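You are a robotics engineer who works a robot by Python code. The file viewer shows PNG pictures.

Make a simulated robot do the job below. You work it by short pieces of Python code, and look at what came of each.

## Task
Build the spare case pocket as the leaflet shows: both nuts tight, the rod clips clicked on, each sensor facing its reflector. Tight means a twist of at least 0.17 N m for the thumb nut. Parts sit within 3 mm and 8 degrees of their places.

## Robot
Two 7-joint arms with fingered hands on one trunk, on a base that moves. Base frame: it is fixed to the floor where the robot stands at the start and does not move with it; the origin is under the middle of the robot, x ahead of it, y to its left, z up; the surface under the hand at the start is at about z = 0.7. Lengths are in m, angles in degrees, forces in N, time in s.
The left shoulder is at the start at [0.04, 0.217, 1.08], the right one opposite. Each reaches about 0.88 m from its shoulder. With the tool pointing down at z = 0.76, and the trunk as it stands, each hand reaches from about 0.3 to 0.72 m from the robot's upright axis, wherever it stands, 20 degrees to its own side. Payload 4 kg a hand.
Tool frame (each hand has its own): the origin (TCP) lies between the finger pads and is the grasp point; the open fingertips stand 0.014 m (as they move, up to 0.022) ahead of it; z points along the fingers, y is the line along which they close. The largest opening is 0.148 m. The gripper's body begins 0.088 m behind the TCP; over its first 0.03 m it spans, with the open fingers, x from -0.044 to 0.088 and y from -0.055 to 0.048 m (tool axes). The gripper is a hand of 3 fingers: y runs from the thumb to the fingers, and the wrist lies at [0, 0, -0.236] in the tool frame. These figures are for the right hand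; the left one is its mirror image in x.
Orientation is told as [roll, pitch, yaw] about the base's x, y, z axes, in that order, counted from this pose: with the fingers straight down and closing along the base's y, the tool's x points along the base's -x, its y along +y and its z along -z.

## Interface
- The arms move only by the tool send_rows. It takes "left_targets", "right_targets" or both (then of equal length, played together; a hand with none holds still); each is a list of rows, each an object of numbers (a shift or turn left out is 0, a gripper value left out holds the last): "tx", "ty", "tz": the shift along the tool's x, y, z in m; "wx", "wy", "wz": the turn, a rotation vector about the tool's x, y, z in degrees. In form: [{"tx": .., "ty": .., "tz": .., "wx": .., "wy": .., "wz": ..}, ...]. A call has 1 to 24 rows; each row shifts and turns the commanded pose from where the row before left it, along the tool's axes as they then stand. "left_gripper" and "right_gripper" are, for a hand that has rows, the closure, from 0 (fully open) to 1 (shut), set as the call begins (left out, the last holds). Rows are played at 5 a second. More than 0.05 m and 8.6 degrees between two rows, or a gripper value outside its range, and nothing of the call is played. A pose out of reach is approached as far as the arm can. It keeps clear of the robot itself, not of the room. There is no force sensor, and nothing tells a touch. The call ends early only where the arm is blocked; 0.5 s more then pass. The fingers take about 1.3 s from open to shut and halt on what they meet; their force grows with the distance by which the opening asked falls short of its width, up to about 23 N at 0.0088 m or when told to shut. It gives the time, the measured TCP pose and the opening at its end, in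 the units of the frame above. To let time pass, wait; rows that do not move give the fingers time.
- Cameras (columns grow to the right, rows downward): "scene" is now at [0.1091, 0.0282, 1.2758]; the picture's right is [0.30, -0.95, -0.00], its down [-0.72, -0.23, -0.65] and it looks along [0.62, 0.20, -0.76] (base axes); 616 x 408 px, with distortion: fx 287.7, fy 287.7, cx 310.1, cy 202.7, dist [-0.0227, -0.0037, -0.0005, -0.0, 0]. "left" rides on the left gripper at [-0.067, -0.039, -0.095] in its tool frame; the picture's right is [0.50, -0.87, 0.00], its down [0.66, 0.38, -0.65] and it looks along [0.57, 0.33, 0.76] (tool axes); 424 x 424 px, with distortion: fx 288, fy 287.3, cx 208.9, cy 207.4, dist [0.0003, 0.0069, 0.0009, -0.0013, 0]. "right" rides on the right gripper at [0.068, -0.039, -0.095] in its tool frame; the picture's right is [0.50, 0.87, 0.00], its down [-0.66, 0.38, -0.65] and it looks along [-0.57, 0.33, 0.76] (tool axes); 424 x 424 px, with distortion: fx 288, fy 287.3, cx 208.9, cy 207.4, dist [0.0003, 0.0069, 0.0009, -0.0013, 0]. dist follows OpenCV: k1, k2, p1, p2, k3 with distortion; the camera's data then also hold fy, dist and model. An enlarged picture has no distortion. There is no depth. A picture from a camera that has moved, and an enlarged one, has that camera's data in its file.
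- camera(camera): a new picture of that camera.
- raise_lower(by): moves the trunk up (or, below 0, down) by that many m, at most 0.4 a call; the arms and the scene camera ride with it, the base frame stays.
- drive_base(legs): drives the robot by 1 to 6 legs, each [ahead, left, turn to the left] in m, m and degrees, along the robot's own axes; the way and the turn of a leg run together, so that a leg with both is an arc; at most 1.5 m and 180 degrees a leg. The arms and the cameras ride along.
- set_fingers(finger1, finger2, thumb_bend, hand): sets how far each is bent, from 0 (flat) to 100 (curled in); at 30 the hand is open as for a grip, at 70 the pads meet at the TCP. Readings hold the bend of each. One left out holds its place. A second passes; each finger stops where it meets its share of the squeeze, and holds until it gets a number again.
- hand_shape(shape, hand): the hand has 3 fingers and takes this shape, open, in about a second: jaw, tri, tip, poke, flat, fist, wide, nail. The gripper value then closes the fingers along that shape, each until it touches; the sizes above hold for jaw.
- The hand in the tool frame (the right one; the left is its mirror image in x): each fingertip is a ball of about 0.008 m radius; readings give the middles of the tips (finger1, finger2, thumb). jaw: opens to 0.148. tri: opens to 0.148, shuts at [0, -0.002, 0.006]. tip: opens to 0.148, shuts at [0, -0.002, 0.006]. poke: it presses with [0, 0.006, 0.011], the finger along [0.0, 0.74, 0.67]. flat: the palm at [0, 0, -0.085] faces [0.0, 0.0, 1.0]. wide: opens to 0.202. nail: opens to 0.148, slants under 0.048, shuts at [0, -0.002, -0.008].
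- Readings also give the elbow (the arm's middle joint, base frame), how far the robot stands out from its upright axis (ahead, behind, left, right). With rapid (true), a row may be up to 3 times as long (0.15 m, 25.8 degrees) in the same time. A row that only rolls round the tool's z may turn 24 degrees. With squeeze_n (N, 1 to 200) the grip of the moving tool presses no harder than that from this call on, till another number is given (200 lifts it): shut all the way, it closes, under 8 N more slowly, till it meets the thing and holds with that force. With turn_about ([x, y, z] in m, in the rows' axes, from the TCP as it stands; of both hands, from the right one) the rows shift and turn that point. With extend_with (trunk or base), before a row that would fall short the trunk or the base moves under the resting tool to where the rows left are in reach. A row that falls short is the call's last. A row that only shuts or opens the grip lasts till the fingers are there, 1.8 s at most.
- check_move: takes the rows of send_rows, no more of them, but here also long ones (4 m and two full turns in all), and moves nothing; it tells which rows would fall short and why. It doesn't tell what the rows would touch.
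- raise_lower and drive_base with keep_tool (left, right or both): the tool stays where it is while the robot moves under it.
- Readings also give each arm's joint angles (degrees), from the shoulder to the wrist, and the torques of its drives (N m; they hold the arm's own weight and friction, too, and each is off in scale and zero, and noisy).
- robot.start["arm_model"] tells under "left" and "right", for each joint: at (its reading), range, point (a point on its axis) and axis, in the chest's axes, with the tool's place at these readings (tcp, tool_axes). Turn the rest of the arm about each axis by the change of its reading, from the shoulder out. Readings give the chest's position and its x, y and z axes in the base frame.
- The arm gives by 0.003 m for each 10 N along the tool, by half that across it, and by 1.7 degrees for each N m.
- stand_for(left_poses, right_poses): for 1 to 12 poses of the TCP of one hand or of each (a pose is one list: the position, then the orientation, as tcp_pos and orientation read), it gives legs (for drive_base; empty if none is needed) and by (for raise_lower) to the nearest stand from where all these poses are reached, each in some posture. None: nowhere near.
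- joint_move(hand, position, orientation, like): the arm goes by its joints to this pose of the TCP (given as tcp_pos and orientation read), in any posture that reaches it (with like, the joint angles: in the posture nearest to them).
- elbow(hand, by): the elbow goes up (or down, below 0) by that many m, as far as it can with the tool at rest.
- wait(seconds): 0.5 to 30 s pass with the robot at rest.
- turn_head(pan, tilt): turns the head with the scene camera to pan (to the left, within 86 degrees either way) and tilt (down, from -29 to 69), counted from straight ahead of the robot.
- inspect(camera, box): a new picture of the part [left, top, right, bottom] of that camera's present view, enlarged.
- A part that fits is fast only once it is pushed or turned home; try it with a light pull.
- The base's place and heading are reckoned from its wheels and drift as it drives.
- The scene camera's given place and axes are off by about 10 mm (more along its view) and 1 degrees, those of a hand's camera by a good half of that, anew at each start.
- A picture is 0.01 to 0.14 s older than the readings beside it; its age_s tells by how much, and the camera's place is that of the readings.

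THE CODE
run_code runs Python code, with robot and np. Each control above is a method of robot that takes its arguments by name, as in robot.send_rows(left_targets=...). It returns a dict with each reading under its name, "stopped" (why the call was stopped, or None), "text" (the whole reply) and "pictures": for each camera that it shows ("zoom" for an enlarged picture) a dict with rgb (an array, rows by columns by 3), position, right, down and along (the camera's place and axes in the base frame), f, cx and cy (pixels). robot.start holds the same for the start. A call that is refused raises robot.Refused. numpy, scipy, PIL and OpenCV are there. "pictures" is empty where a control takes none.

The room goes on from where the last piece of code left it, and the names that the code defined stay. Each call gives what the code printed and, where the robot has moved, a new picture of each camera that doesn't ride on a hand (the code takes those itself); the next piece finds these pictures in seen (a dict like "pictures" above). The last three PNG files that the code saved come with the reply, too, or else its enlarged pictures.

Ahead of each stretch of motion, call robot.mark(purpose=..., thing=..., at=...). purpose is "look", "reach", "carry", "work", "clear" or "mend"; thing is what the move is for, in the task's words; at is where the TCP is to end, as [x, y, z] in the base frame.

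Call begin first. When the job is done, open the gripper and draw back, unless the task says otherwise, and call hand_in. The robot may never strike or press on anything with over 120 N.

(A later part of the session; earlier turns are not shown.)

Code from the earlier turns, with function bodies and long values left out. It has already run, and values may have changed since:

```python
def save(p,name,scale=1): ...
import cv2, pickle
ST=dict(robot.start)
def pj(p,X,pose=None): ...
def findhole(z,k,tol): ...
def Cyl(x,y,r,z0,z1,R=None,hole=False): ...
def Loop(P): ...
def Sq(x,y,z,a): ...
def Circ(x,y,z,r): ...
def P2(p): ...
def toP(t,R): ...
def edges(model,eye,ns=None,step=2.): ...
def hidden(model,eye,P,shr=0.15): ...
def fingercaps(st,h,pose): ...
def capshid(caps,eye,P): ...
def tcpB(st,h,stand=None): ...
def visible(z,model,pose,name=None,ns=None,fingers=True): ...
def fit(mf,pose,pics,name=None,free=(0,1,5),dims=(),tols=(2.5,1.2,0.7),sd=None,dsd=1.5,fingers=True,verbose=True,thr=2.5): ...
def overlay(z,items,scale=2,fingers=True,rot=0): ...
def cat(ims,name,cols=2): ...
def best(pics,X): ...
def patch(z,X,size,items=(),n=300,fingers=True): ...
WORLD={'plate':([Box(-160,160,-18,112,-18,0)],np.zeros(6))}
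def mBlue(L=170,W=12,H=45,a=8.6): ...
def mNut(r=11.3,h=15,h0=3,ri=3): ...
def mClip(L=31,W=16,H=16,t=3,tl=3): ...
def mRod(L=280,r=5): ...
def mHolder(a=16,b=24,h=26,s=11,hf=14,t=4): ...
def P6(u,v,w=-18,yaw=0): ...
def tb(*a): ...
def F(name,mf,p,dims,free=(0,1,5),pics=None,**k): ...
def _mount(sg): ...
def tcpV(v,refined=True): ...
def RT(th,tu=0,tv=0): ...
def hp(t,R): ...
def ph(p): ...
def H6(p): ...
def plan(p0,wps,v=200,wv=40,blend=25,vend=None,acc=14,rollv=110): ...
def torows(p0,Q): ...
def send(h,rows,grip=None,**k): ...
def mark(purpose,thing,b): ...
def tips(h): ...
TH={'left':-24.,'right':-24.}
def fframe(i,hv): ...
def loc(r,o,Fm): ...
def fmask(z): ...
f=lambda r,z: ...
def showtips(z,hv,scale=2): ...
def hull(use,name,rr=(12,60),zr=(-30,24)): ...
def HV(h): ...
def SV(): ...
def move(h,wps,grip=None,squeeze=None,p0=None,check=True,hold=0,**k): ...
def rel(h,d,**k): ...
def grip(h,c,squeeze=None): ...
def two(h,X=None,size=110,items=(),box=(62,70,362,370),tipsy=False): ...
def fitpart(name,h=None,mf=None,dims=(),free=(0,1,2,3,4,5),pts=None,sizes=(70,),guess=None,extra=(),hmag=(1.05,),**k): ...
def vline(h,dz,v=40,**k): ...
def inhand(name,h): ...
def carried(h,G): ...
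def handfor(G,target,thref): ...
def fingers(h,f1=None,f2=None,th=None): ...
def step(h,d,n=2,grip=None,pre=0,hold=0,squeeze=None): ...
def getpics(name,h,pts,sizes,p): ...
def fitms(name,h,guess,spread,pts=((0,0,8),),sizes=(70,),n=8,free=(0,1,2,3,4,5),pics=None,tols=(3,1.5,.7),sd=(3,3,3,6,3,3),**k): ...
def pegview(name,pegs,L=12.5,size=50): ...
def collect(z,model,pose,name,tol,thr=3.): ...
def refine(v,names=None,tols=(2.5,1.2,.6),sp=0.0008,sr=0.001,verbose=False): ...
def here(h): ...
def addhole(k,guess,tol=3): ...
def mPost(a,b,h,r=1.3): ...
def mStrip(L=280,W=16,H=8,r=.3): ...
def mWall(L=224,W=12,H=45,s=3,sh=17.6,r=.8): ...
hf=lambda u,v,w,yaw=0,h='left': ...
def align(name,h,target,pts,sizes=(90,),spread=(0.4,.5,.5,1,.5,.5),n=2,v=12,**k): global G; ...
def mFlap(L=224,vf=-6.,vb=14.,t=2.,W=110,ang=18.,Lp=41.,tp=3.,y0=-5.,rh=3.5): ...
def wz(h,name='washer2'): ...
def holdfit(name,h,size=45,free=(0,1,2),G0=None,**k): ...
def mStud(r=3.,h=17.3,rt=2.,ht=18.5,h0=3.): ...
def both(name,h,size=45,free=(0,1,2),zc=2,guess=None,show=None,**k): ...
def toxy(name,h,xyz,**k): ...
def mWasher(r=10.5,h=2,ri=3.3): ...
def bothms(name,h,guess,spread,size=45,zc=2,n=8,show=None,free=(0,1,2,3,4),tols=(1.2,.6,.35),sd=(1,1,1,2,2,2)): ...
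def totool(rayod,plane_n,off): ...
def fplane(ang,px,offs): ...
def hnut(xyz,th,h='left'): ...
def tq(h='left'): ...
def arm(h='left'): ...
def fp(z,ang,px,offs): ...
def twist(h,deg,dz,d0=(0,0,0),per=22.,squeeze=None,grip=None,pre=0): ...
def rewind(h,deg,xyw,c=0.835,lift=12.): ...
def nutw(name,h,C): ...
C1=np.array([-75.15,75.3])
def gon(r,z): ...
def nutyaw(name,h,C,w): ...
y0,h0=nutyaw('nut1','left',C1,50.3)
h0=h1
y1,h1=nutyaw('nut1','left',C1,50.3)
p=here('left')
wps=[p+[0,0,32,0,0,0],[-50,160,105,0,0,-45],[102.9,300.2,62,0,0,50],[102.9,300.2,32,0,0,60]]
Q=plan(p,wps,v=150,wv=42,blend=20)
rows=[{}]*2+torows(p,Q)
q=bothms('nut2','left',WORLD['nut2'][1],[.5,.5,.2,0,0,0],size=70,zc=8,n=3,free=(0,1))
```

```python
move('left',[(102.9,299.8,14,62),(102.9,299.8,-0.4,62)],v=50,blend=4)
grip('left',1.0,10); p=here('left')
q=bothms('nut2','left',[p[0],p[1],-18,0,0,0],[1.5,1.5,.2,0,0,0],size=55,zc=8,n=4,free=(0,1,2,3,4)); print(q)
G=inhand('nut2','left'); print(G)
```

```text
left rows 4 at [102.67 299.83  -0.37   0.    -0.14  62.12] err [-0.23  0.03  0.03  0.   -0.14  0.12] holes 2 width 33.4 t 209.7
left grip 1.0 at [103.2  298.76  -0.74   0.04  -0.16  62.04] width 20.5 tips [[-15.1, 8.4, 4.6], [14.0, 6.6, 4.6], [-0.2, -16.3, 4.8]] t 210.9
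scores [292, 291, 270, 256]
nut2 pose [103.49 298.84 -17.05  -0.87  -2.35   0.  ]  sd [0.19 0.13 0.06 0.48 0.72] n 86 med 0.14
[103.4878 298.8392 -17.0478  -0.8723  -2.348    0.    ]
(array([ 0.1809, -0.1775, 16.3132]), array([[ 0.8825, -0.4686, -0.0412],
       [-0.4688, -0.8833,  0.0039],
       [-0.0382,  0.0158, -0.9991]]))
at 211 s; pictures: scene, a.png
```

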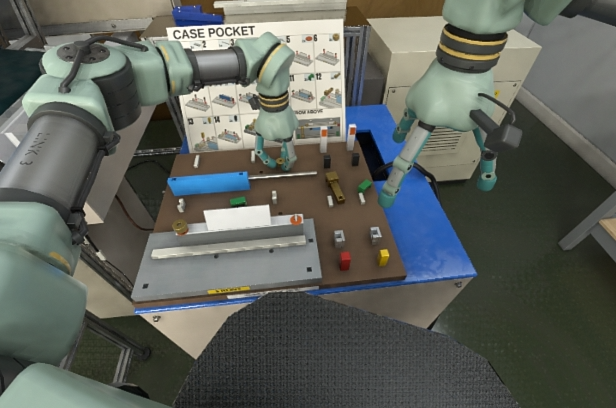

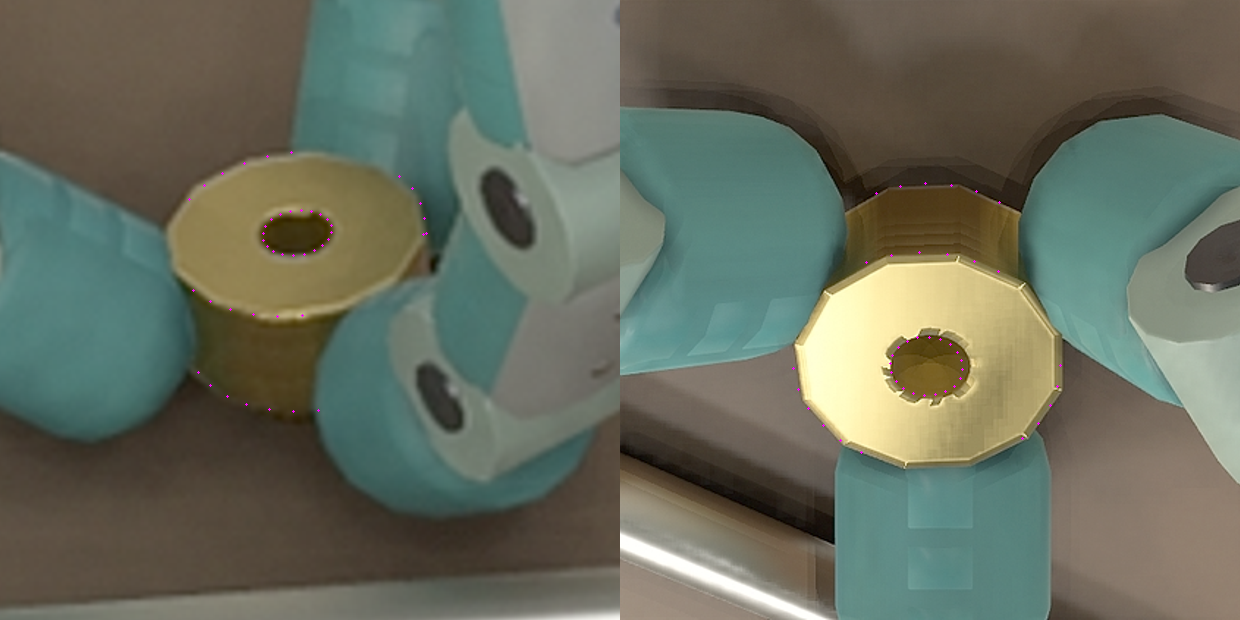

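```python
p=here('left')
tg=hnut((124.76,74.3,68),205); print(tg)
mark('carry','second thumb nut',tg[:3])
move('left',[p+[0,0,25,0,0,0],[122,150,100,0,0,160],tg+[0,0,12,0,0,-8],tg],v=120,wv=42,blend=15); arm()
print(ST.get("left joints allow a turn about the tool's z of"),tips('left'))
q=bothms('nut2','left',carried('left',G),[1,1,1,2,2,0],size=55,zc=6,show=['stud2'],n=6); print(q, carried('left',G))
X=np.array([124.76,74.3,55]); pics=[SV().span(X,50),HV('left').span(X,50)]
print(fit(*WORLD['stud2'],pics,'stud2',free=(0,1),tols=(1.2,.6,.35))[0],WORLD['stud2'][1])
```

```text
[124.9974  74.2111  84.3132   0.       0.     205.    ]
left rows 20 at [124.52  73.05  83.53  -0.24   0.05 205.02] err [-0.47 -1.17 -0.79 -0.24  0.05  0.02] holes 3 width 19.8 t 216.3
t 216.3 [0.1118, -0.0483, -0.2] [0.1166, -0.0497, 1.0042] [ 1.     -0.0007 -0.0047] [82.2, 37.1, -69.1, 122.4, -137.9, 136.2, 172.9] [16.08, -0.16, 6.82, -0.17, 0.1, 0.21, -0.1] elbow [-139.  128.  240.] None
[360.0, -20.0] [[-14.5   9.4   6.2]
 [ 12.4   7.1   5. ]
 [ -0.2 -16.3   4.8]]
scores [241, 239, 239, 237, 233, 230]
nut2 pose [125.02  73.31  66.72   1.74  -1.02 142.98]  sd [0.21 0.28 0.35 0.45 0.8 ] n 56 med 0.14
[125.0202  73.313   66.7167   1.737   -1.018  142.9753] [124.2712  73.0646  67.2141   1.7995   1.2529 142.9753]
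stud2 pose [125.4   75.24  45.     0.     0.     0.  ]  sd [0.06 0.07] n 46 med 0.09
[125.4034  75.2444  45.       0.       0.       0.    ] [124.7615  74.265   45.       0.       0.       0.    ]
at 216 s; pictures: scene, a.png
```

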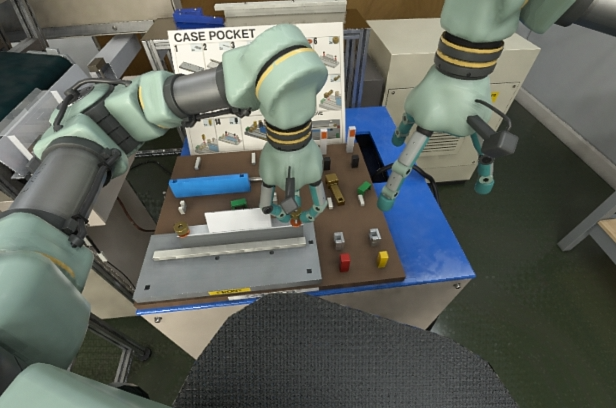

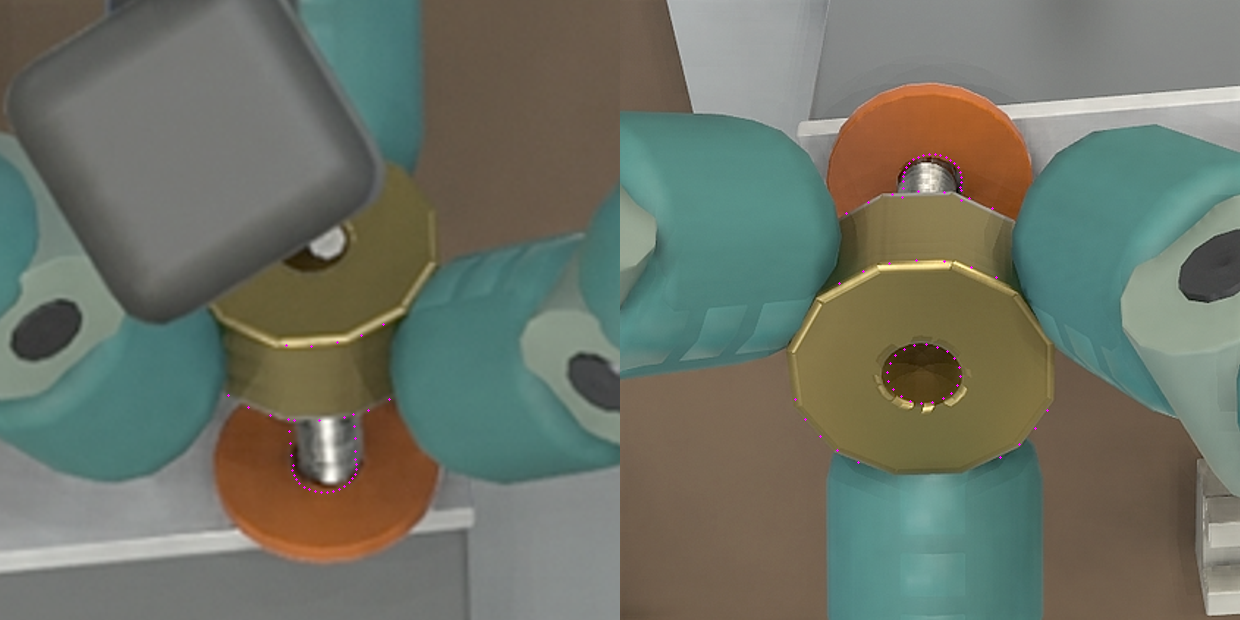

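```python
C2=np.array([125.35,75.15]); WORLD['stud2']=(WORLD['stud2'][0],np.r_[C2,45,0,0,0])
p=here('left'); d=np.r_[C2-[124.8,73.2]]
Q=np.array([p+np.r_[d*.7,-.6,0,0,-2],p+np.r_[d,-1.8,0,0,-4],p+np.r_[d,-3.5,0,0,-5],p+np.r_[d,-5.5,0,0,-5],p+np.r_[d,-7.5,0,0,-5]])
send('left',torows(p,Q)); TH['left']=200; arm(); print(here('left'),tips('left'))
q=bothms('nut2','left',carried('left',G),[.5,.5,.5,1,1,0],size=55,zc=6,show=['stud2'],n=4); print(q, carried('left',G))
```

```text
t 217.6 [0.1118, -0.0483, -0.2] [0.1165, -0.0497, 1.0041] [ 1.     -0.0007 -0.0046] [82.1, 37.4, -70.3, 122.2, -137.6, 134.3, 168.7] [15.3, 0.88, 6.81, 0.29, -0.17, -0.06, -0.04] elbow [-139.  129.  237.] None
[124.9437  75.3601  76.6471   0.0011  -0.0561 200.0792] [[-14.5   9.4   6.2]
 [ 12.4   7.1   5. ]
 [ -0.2 -16.3   4.8]]
scores [245, 245, 242, 242]
nut2 pose [125.6   75.43  59.98   1.56  -1.56 138.04]  sd [0.21 0.26 0.33 0.44 0.81] n 58 med 0.13
[125.6025  75.4283  59.9786   1.5583  -1.5609 138.044 ] [124.7308  75.4694  60.3337   2.1399   0.9655 138.044 ]
at 218 s; pictures: scene, a.png
```

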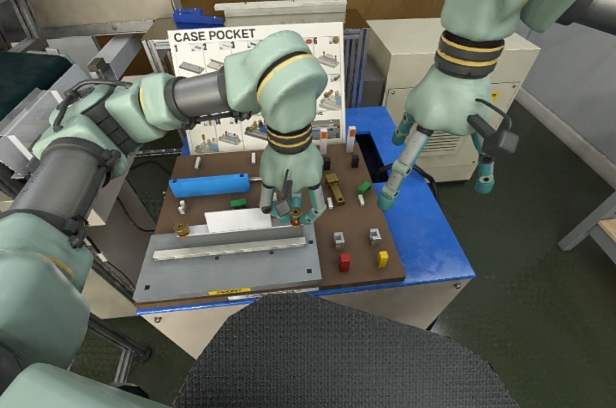

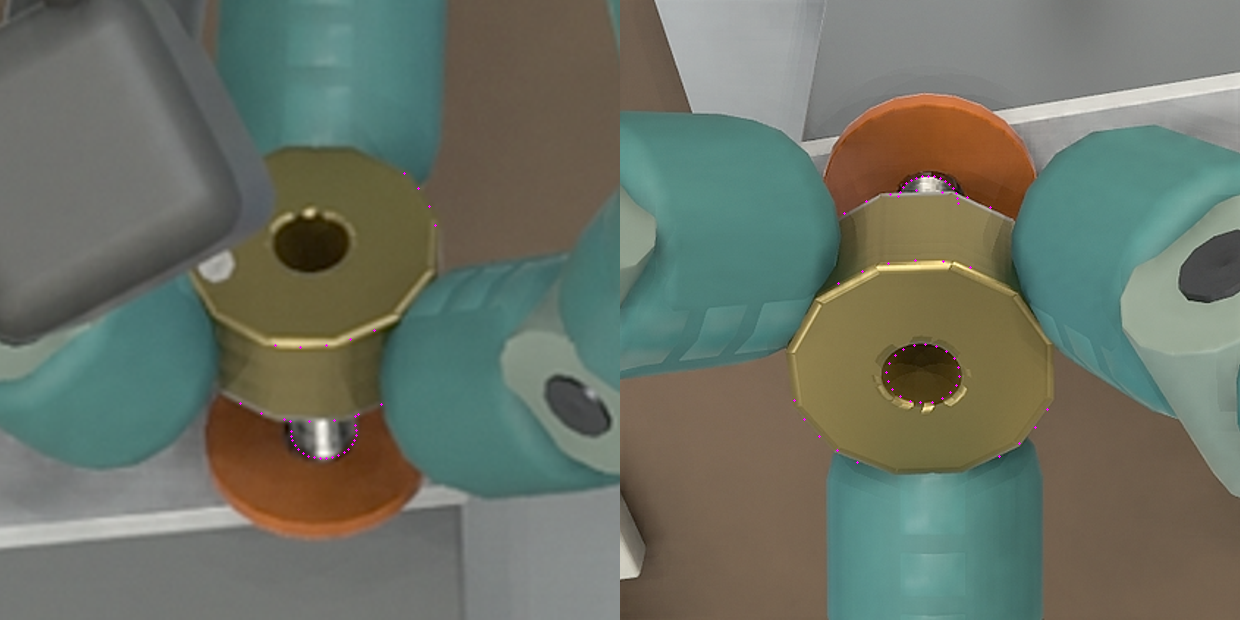

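```python
mark('work','second thumb nut',(125.3,75.2,69))
step('left',(.1,0,-7.3),n=3); print(tips('left')); nutw('nut2','left',C2) if False else None
q=bothms('nut2','left',carried('left',G),[.5,.5,1,1,1,0],size=55,zc=6,show=['stud2'],n=4); print(q, carried('left',G))
assert q[2]<54.5
twist('left',325,0.7)
nutw('nut2','left',C2); h1=HV('left').span(np.r_[C2,62],50)
cat([patch(z,np.r_[C2,62],45,[],620) for z in (SV().span(np.r_[C2,62],50),h1)],'b.png')
```

```text
left step [ 0.1  0.  -7.3  0.   0.   0. ] at [124.75  75.27  70.27  -0.    -0.15 200.06] moved [-0.19 -0.09 -6.38 -0.   -0.1  -0.01] width 20.6 t 218.8
[[-15.2   8.7   4.7]
 [ 12.4   7.1   5. ]
 [ -0.2 -16.3   4.8]]
scores [247, 245, 244, 243]
nut2 pose [125.13  75.39  54.19   0.79  -0.   138.03]  sd [0.21 0.26 0.32 0.44 0.79] n 59 med 0.10
[125.1273  75.3882  54.1932   0.791   -0.0034 138.0313] [124.5656  75.3799  53.9581   2.1358   0.8681 138.0313]
left twist 325 at [ 125.07   75.58   69.76    0.05   -0.01 -125.35] tips [[-15.4, 9.0, 5.7], [13.7, 7.5, 5.0], [-0.2, -16.1, 4.9]]
t 222.6 [0.1118, -0.0483, -0.2] [0.1161, -0.0494, 1.0041] [ 1.     -0.0006 -0.0042] [111.5, 37.2, -110.3, 122.2, -105.7, 89.8, -136.8] [15.07, -3.24, 7.2, -1.86, -0.21, -0.57, -0.05] elbow [-144.  113.  373.] None
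nut2 bottom at [np.float64(54.31), np.float64(54.27), np.float64(54.29)]
at 223 s; pictures: scene, a.png, b.png
```

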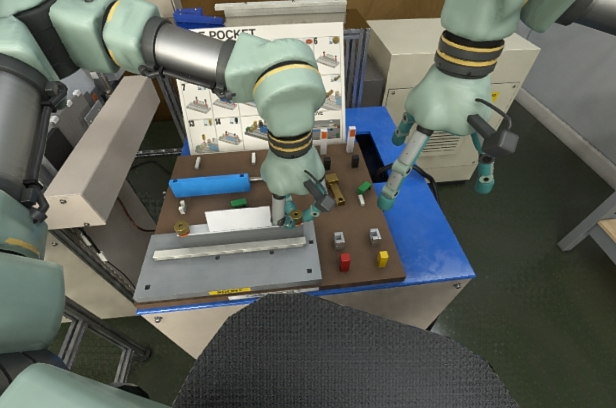

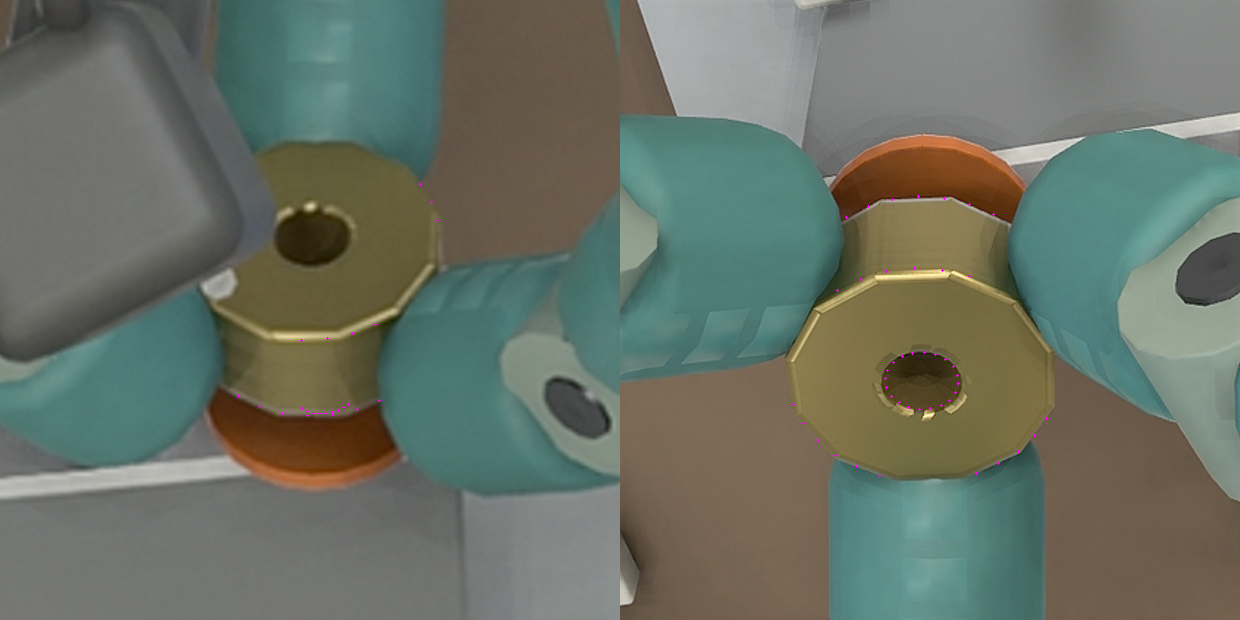

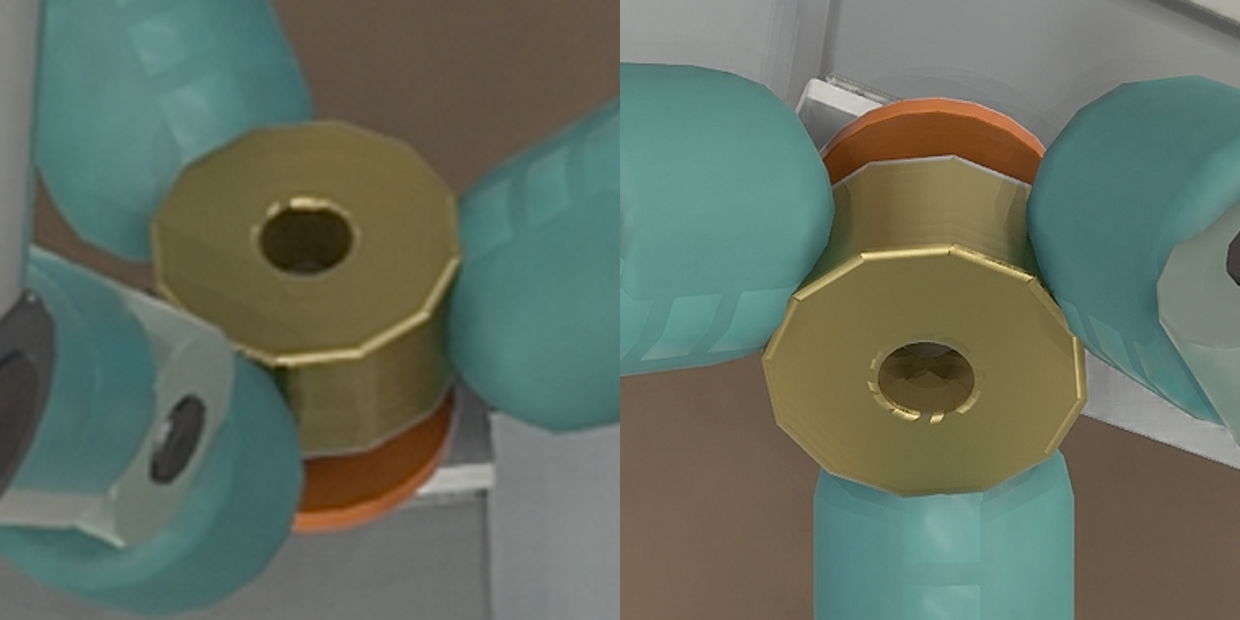

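```python
C2=np.array([125.2,75.4])
def stroke(name,h,C,w,back,fwd,feed=.6,sq=12):
    p=rewind(h,back,[*C,w],c=0.815); grip(h,1.0,sq); p=here(h); a=HV(h).span(np.r_[C,62],50); nutw(name,h,C)
    twist(h,fwd,feed,d0=np.r_[np.clip(C-p[:2],-1,1)*.7,0]); b=HV(h).span(np.r_[C,62],50); nutw(name,h,C); return [a,b]
ims=stroke('nut2','left',C2,70.8,322,332)
ims+=stroke('nut2','left',C2,70.2,332,332)
cat([patch(z,np.r_[C2,62],45,[],560) for z in ims],'b.png')
```

```text
left rewind at [124.88  75.35  70.79  -0.15  -0.06 197.1 ] tips [[-18.4, 10.9, 5.3], [18.1, 10.8, 5.9], [0.5, -21.2, 6.0]]
t 227.4 [0.1118, -0.0483, -0.2] [0.1166, -0.0496, 1.0041] [ 1.     -0.0007 -0.0047] [82.7, 37.8, -72.4, 122.3, -135.9, 131.1, 167.6] [15.39, 0.33, 6.69, 0.12, -0.09, -0.02, -0.06] elbow [-140.  127.  242.] None
left grip 1.0 at [124.91  75.63  70.8   -0.11  -0.05 196.93] width 18.5 tips [[-15.9, 8.6, 4.6], [12.9, 6.3, 5.6], [0.5, -18.2, 5.6]] t 228.4
nut2 bottom at [np.float64(51.99), np.float64(51.88), np.float64(51.95)]
left twist 332 at [ 124.52   75.28   69.59   -0.15    0.11 -135.15] tips [[-15.1, 8.9, 5.0], [11.1, 6.9, 4.6], [0.4, -15.5, 4.5]]
t 232.1 [0.1118, -0.0483, -0.2] [0.1166, -0.0493, 1.0041] [ 1.     -0.0007 -0.0047] [112.3, 36.9, -111.4, 122.2, -104.8, 88.8, -146.4] [16.44, -2.34, 7.99, -1.25, 0.04, -0.72, -0.05] elbow [-144.  115.  377.] None
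nut2 bottom at [np.float64(50.87), np.float64(51.12), np.float64(50.87)]
left rewind at [126.27  74.75  70.88   0.07  -0.09 197.16] tips [[-19.1, 11.3, 6.1], [18.2, 11.2, 6.7], [0.4, -21.8, 6.0]]
t 237.0 [0.1118, -0.0483, -0.2] [0.1151, -0.0496, 0.9947] [ 1.     -0.0007 -0.0047] [87.8, 38.3, -77.1, 122.1, -129.8, 125.4, 171.5] [15.34, -0.41, 6.77, -0.03, -0.01, -0.06, -0.08] elbow [-145.  132.  256.] None
left grip 1.0 at [125.97  74.69  70.8    0.06  -0.09 197.03] width 18.3 tips [[-13.9, 9.0, 5.7], [13.3, 8.2, 5.5], [0.2, -16.8, 6.0]] t 238.0
nut2 bottom at [np.float64(51.69), np.float64(52.01), np.float64(51.83)]
left twist 332 at [ 125.45   75.26   71.04   -0.18   -0.11 -135.02] tips [[-14.6, 9.1, 4.8], [11.8, 7.5, 5.2], [0.3, -18.3, 6.3]]
t 242.4 [0.1118, -0.0484, -0.2] [0.1152, -0.0496, 0.9944] [ 1.     -0.0006 -0.0048] [115.1, 36.7, -112.8, 122.0, -102.1, 87.4, -146.7] [16.08, -1.48, 7.31, -1.06, 0.06, 0.16, 0.01] elbow [-144.  107.  382.] None
nut2 bottom at [np.float64(50.7), np.float64(51.09), np.float64(50.82)]
at 242 s; pictures: scene, b.png
```

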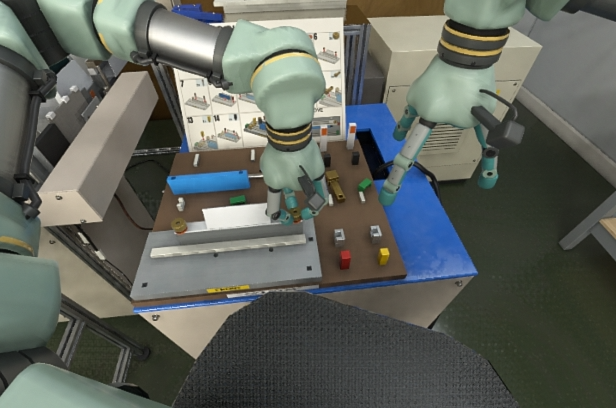

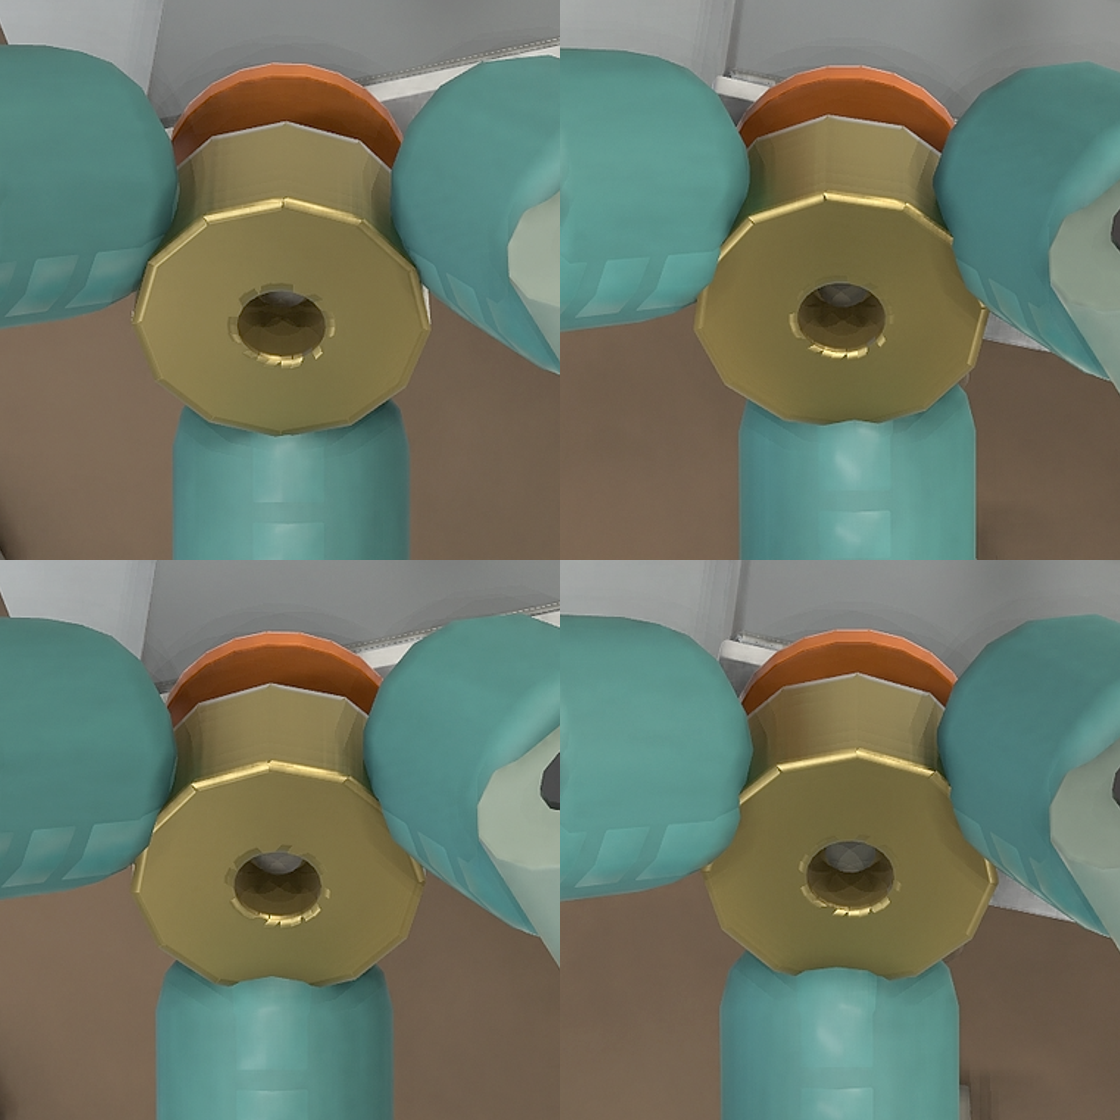

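```python
ims=stroke('nut2','left',C2,69.0,332,332)
cat([patch(z,np.r_[C2,62],45,[],560) for z in ims],'b.png')
```

```text
left rewind at [125.31  75.64  69.59   0.03   0.03 196.8 ] tips [[-18.1, 11.1, 5.7], [19.5, 10.6, 6.1], [0.6, -22.3, 6.5]]
t 247.3 [0.1118, -0.0483, -0.2] [0.1141, -0.0498, 0.9958] [ 1.     -0.0007 -0.0047] [89.6, 38.7, -80.0, 122.1, -127.5, 122.1, 172.8] [15.14, 0.14, 6.75, -0.75, 0.08, 0.04, -0.01] elbow [-146.  127.  268.] None
left grip 1.0 at [125.51  76.24  69.74  -0.03   0.05 196.84] width 21.5 tips [[-15.8, 9.1, 6.1], [13.5, 6.9, 6.0], [-0.4, -19.3, 4.9]] t 248.3
nut2 bottom at [np.float64(49.77), np.float64(49.38), np.float64(49.64)]
left twist 332 at [ 124.33   74.96   68.76    0.09    0.06 -135.34] tips [[-16.0, 8.6, 4.5], [11.6, 6.1, 4.3], [-0.5, -17.2, 5.2]]
t 252.2 [0.1118, -0.0483, -0.2] [0.114, -0.0493, 0.996] [ 1.     -0.0006 -0.0046] [115.0, 36.5, -113.4, 122.4, -102.6, 86.9, -146.4] [16.08, -2.7, 7.49, -2.05, 0.03, -0.47, -0.08] elbow [-144.  109.  384.] None
nut2 bottom at [np.float64(47.31), np.float64(47.5), np.float64(47.44)]
at 252 s; pictures: scene, b.png
```

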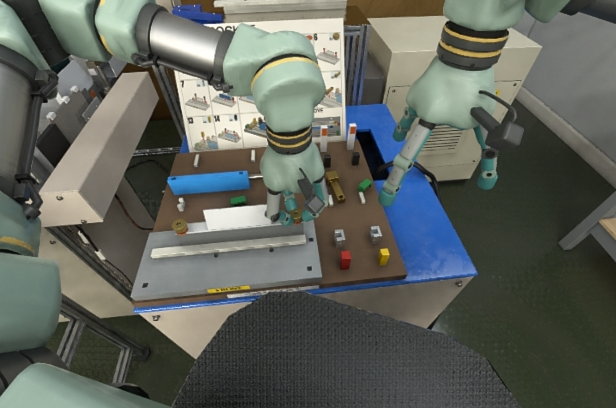

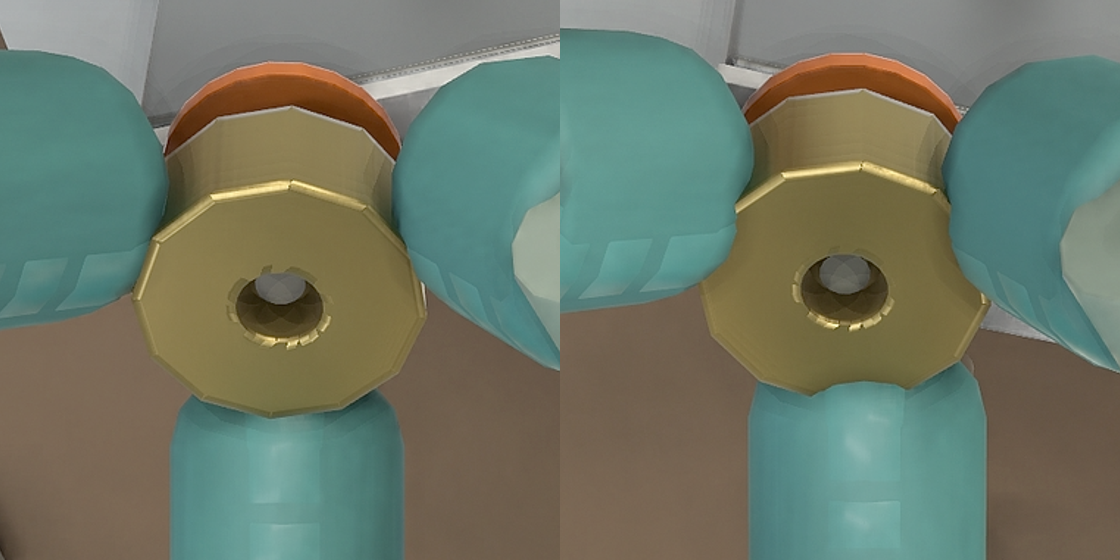

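```python
C2=np.array([125.0,74.9]); WORLD['nut2']=(WORLD['nut2'][0],np.r_[C2,50.8,0,0,0])
ims=stroke('nut2','left',C2,68.3,332,120,feed=.2,sq=14)
cat([patch(z,np.r_[C2,62],45,[],560) for z in ims],'b.png')
```

```text
left rewind at [125.75  75.1   69.4    0.06  -0.09 196.73] tips [[-17.8, 11.0, 6.4], [18.1, 10.9, 5.1], [0.2, -21.9, 6.6]]
t 257.2 [0.1118, -0.0483, -0.2] [0.1154, -0.0492, 0.9967] [ 1.     -0.0007 -0.0046] [89.4, 38.8, -80.1, 122.2, -127.6, 121.6, 173.0] [15.59, 0.15, 6.55, -0.2, -0.02, 0.01, -0.09] elbow [-145.  127.  267.] None
left grip 1.0 at [125.77  75.48  69.21   0.06  -0.09 196.65] width 19.7 tips [[-15.5, 9.0, 6.1], [11.8, 7.0, 6.6], [-0.1, -18.8, 6.5]] t 258.4
nut2 bottom at [np.float64(48.7), np.float64(49.04), np.float64(48.96)]
left twist 120 at [125.58  75.97  69.6    0.04  -0.27  76.5 ] tips [[-15.2, 10.8, 5.5], [11.0, 4.6, 5.4], [-0.8, -16.7, 5.0]]
t 260.4 [0.1118, -0.0484, -0.2] [0.1156, -0.0496, 0.9967] [ 1.     -0.0006 -0.0049] [101.1, 39.2, -95.3, 122.3, -115.1, 104.8, 60.4] [16.5, 0.47, 6.87, -1.0, 0.12, 0.63, -0.09] elbow [-149.  125.  319.] None
nut2 bottom at [np.float64(49.67), np.float64(49.13), np.float64(49.26)]
at 260 s; pictures: scene, b.png
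```

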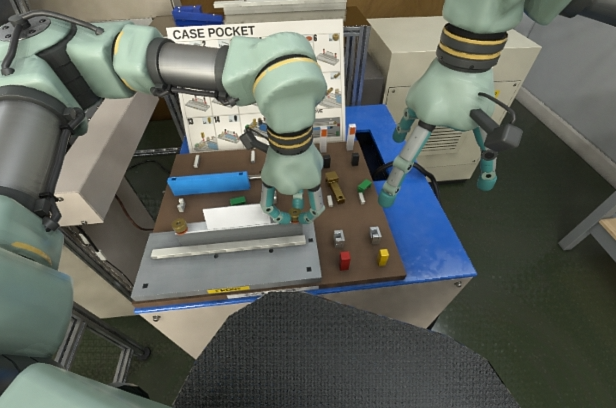

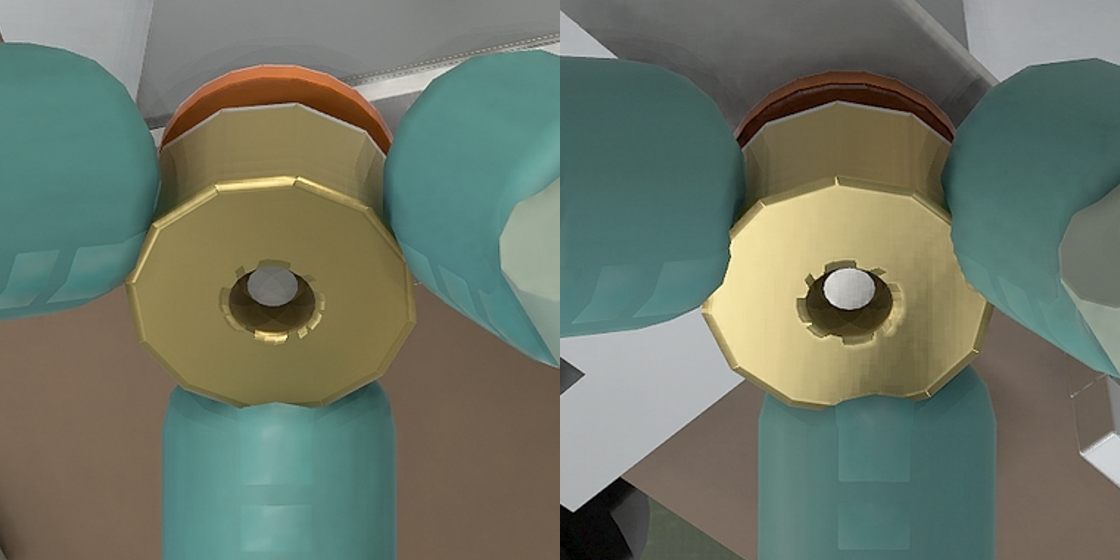

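```python
y0,h0=nutyaw('nut2','left',C2,49.8); print('yaw',y0)
send('left',[{},{}]+[{'wz':8.}]*6,1.0,squeeze_n=200); TH['left']-=48; arm(); print(here('left'),tips('left'))
y1,h1=nutyaw('nut2','left',C2,49.8); print('yaw',y1)
cat([patch(z,np.r_[C2,62],45,[],620) for z in (h0,h1)],'b.png')
```

```text
yaw 18.0
t 262.5 [0.1118, -0.0483, -0.2] [0.1155, -0.0495, 0.9966] [ 1.     -0.0006 -0.0048] [104.9, 38.6, -100.4, 122.4, -111.8, 100.0, 14.3] [16.26, -0.32, 6.9, -0.91, -0.11, 0.39, -0.16] elbow [-148.  118.  338.] None
[125.3851  76.0589  69.2927   0.1464   0.1074  28.4743] [[-16.3  10.2   4.5]
 [  9.8   5.3   5. ]
 [ -0.1 -16.4   5. ]]
yaw 26.0
at 262 s; pictures: scene, b.png
```

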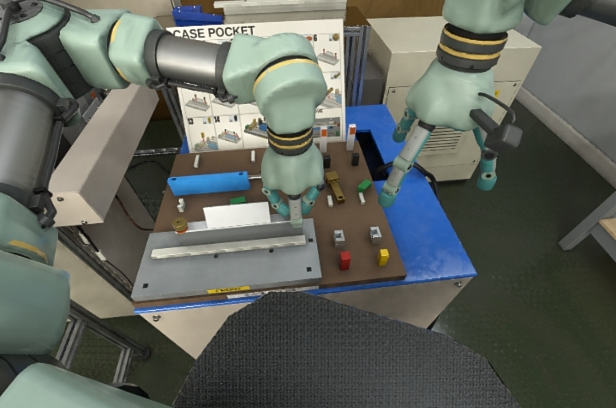

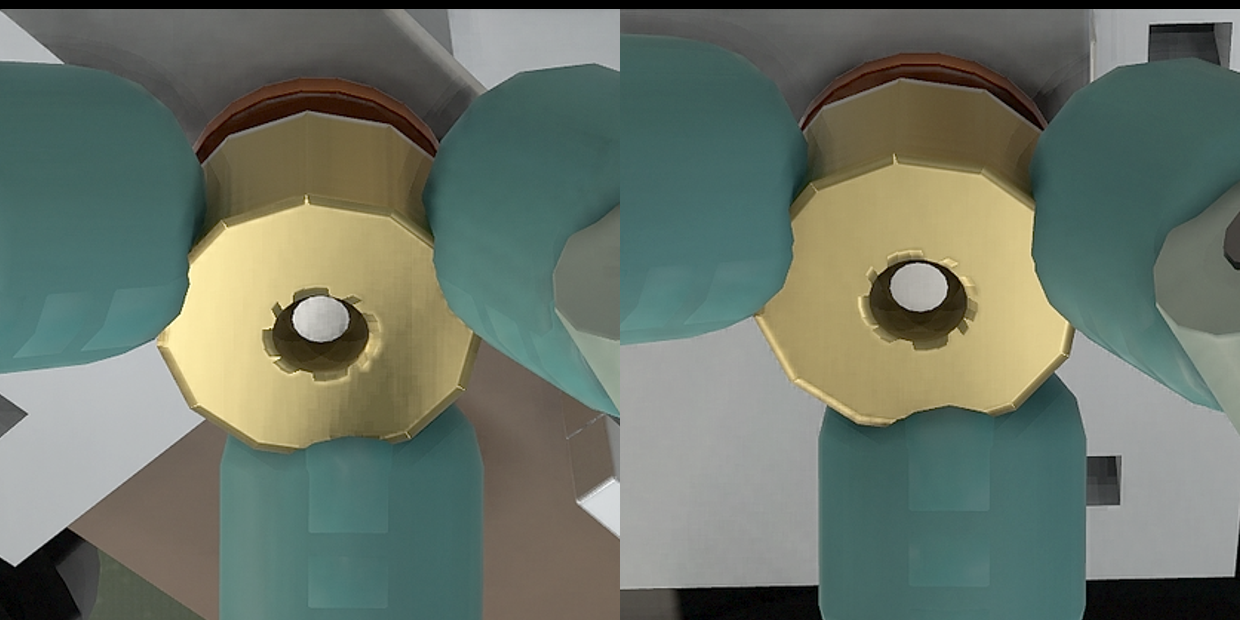

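```python
h0=h1; p=here('left')
Q=np.array([p+[-.1,-.6,-.2,0,0,-8],p+[-.2,-1.1,-.4,0,0,-16],p+[-.2,-1.1,-.4,0,0,-24],p+[-.2,-1.1,-.4,0,0,-32]])
send('left',torows(p,Q)); TH['left']-=32; arm(); print(here('left'),tips('left'))
h1=HV('left').span(np.r_[C2,63],45)
cat([patch(z,np.r_[C2,62],45,[],620) for z in (h0,h1)],'b.png')
```

```text
t 263.7 [0.1118, -0.0483, -0.2] [0.1154, -0.0492, 0.9967] [ 1.     -0.0006 -0.0046] [107.0, 38.5, -103.3, 122.9, -110.0, 96.9, -16.2] [16.73, -0.93, 7.74, -1.27, -0.26, -0.16, -0.24] elbow [-149.  118.  346.] None
[124.2506  75.057   68.0744   0.178   -0.0796  -3.17  ] [[-15.9  10.2   6.1]
 [  9.8   5.3   5. ]
 [ -0.2 -14.3   3.2]]
at 264 s; pictures: scene, b.png
```

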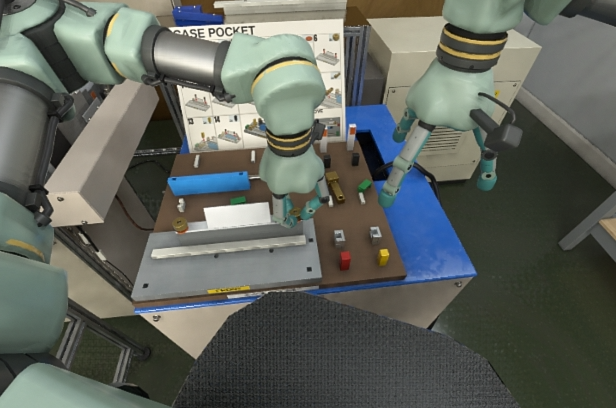

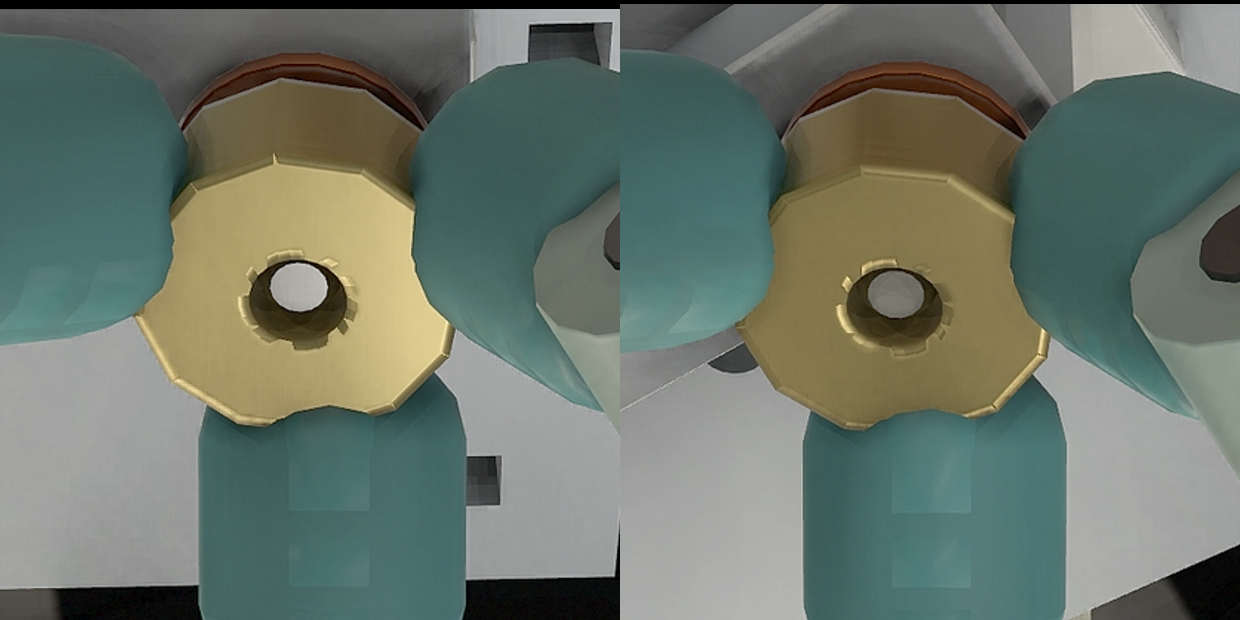

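```python
h0=h1
send('left',[{'wz':8.}]*3); TH['left']-=24; arm(); print(here('left'),tips('left'))
h1=HV('left').span(np.r_[C2,63],45)
cat([patch(z,np.r_[C2,62],45,[],620) for z in (h0,h1)],'b.png')
X=np.array([25,75,35]); z=SV().span(X,250); save(overlay(z,[(k,*WORLD[k]) for k in ['wall','flap']],2),'a.png') if False else cat([patch(z,X,250,[(k,*WORLD[k]) for k in ['wall','flap']],1100)],'a.png',1)
```

```text
t 264.8 [0.1118, -0.0483, -0.2] [0.1153, -0.049, 0.9967] [ 1.     -0.0006 -0.0046] [108.5, 38.2, -105.3, 122.6, -108.3, 95.0, -39.4] [16.06, -2.56, 8.16, -1.75, -0.39, -0.5, -0.24] elbow [-151.  118.  355.] None
[124.3715  74.9292  68.0403  -0.3104   0.0182 -26.693 ] [[-15.3  12.5   5.7]
 [  9.3   6.6   4.8]
 [ -0.2 -14.3   3.2]]
at 265 s; pictures: scene, b.png, a.png
```

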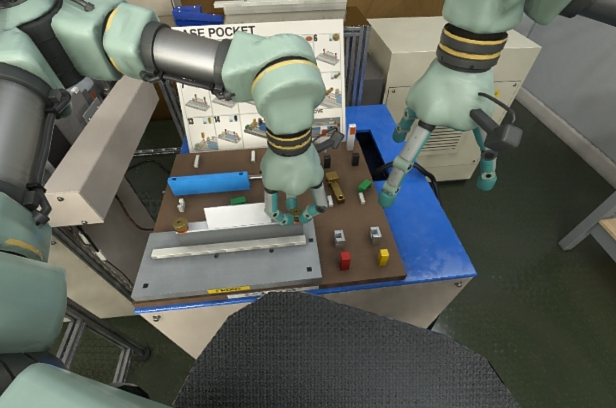

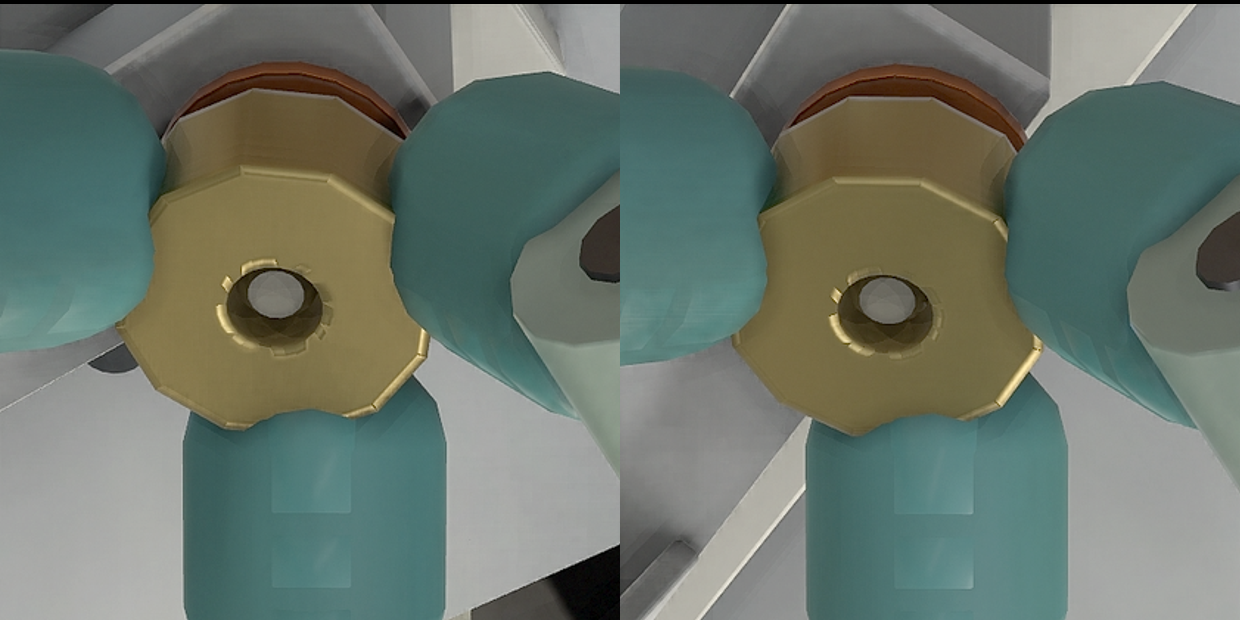

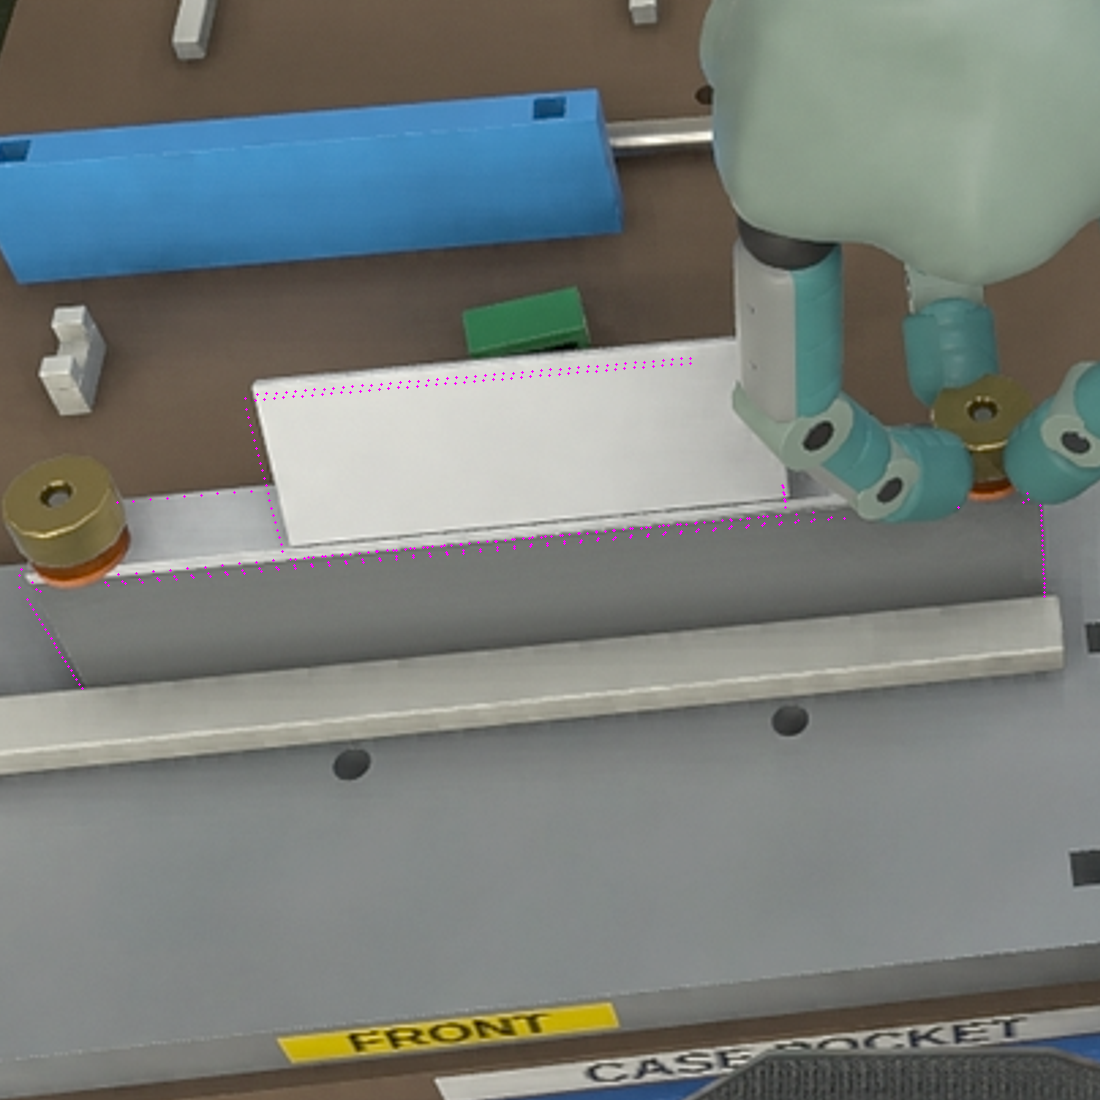

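```python
h0=h1
send('left',[{'wz':8.}]*3); TH['left']-=24; arm(); print(here('left'),tips('left'))
h1=HV('left').span(np.r_[C2,63],45)
cat([patch(z,np.r_[C2,62],45,[],620) for z in (h0,h1)],'b.png')
```

```text
t 265.9 [0.1118, -0.0483, -0.2] [0.1148, -0.0484, 0.9978] [ 1.     -0.0005 -0.0043] [110.0, 37.8, -107.3, 122.5, -107.0, 93.2, -62.7] [16.62, -3.64, 8.42, -1.48, -0.58, -1.28, -0.35] elbow [-150.  115.  361.] None
[123.5505  74.2757  67.9445  -0.2144   0.2586 -50.476 ] [[-14.4  13.8   5.9]
 [  9.5   5.2   4.9]
 [  0.2 -13.8   4. ]]
at 266 s; pictures: scene, b.png
```

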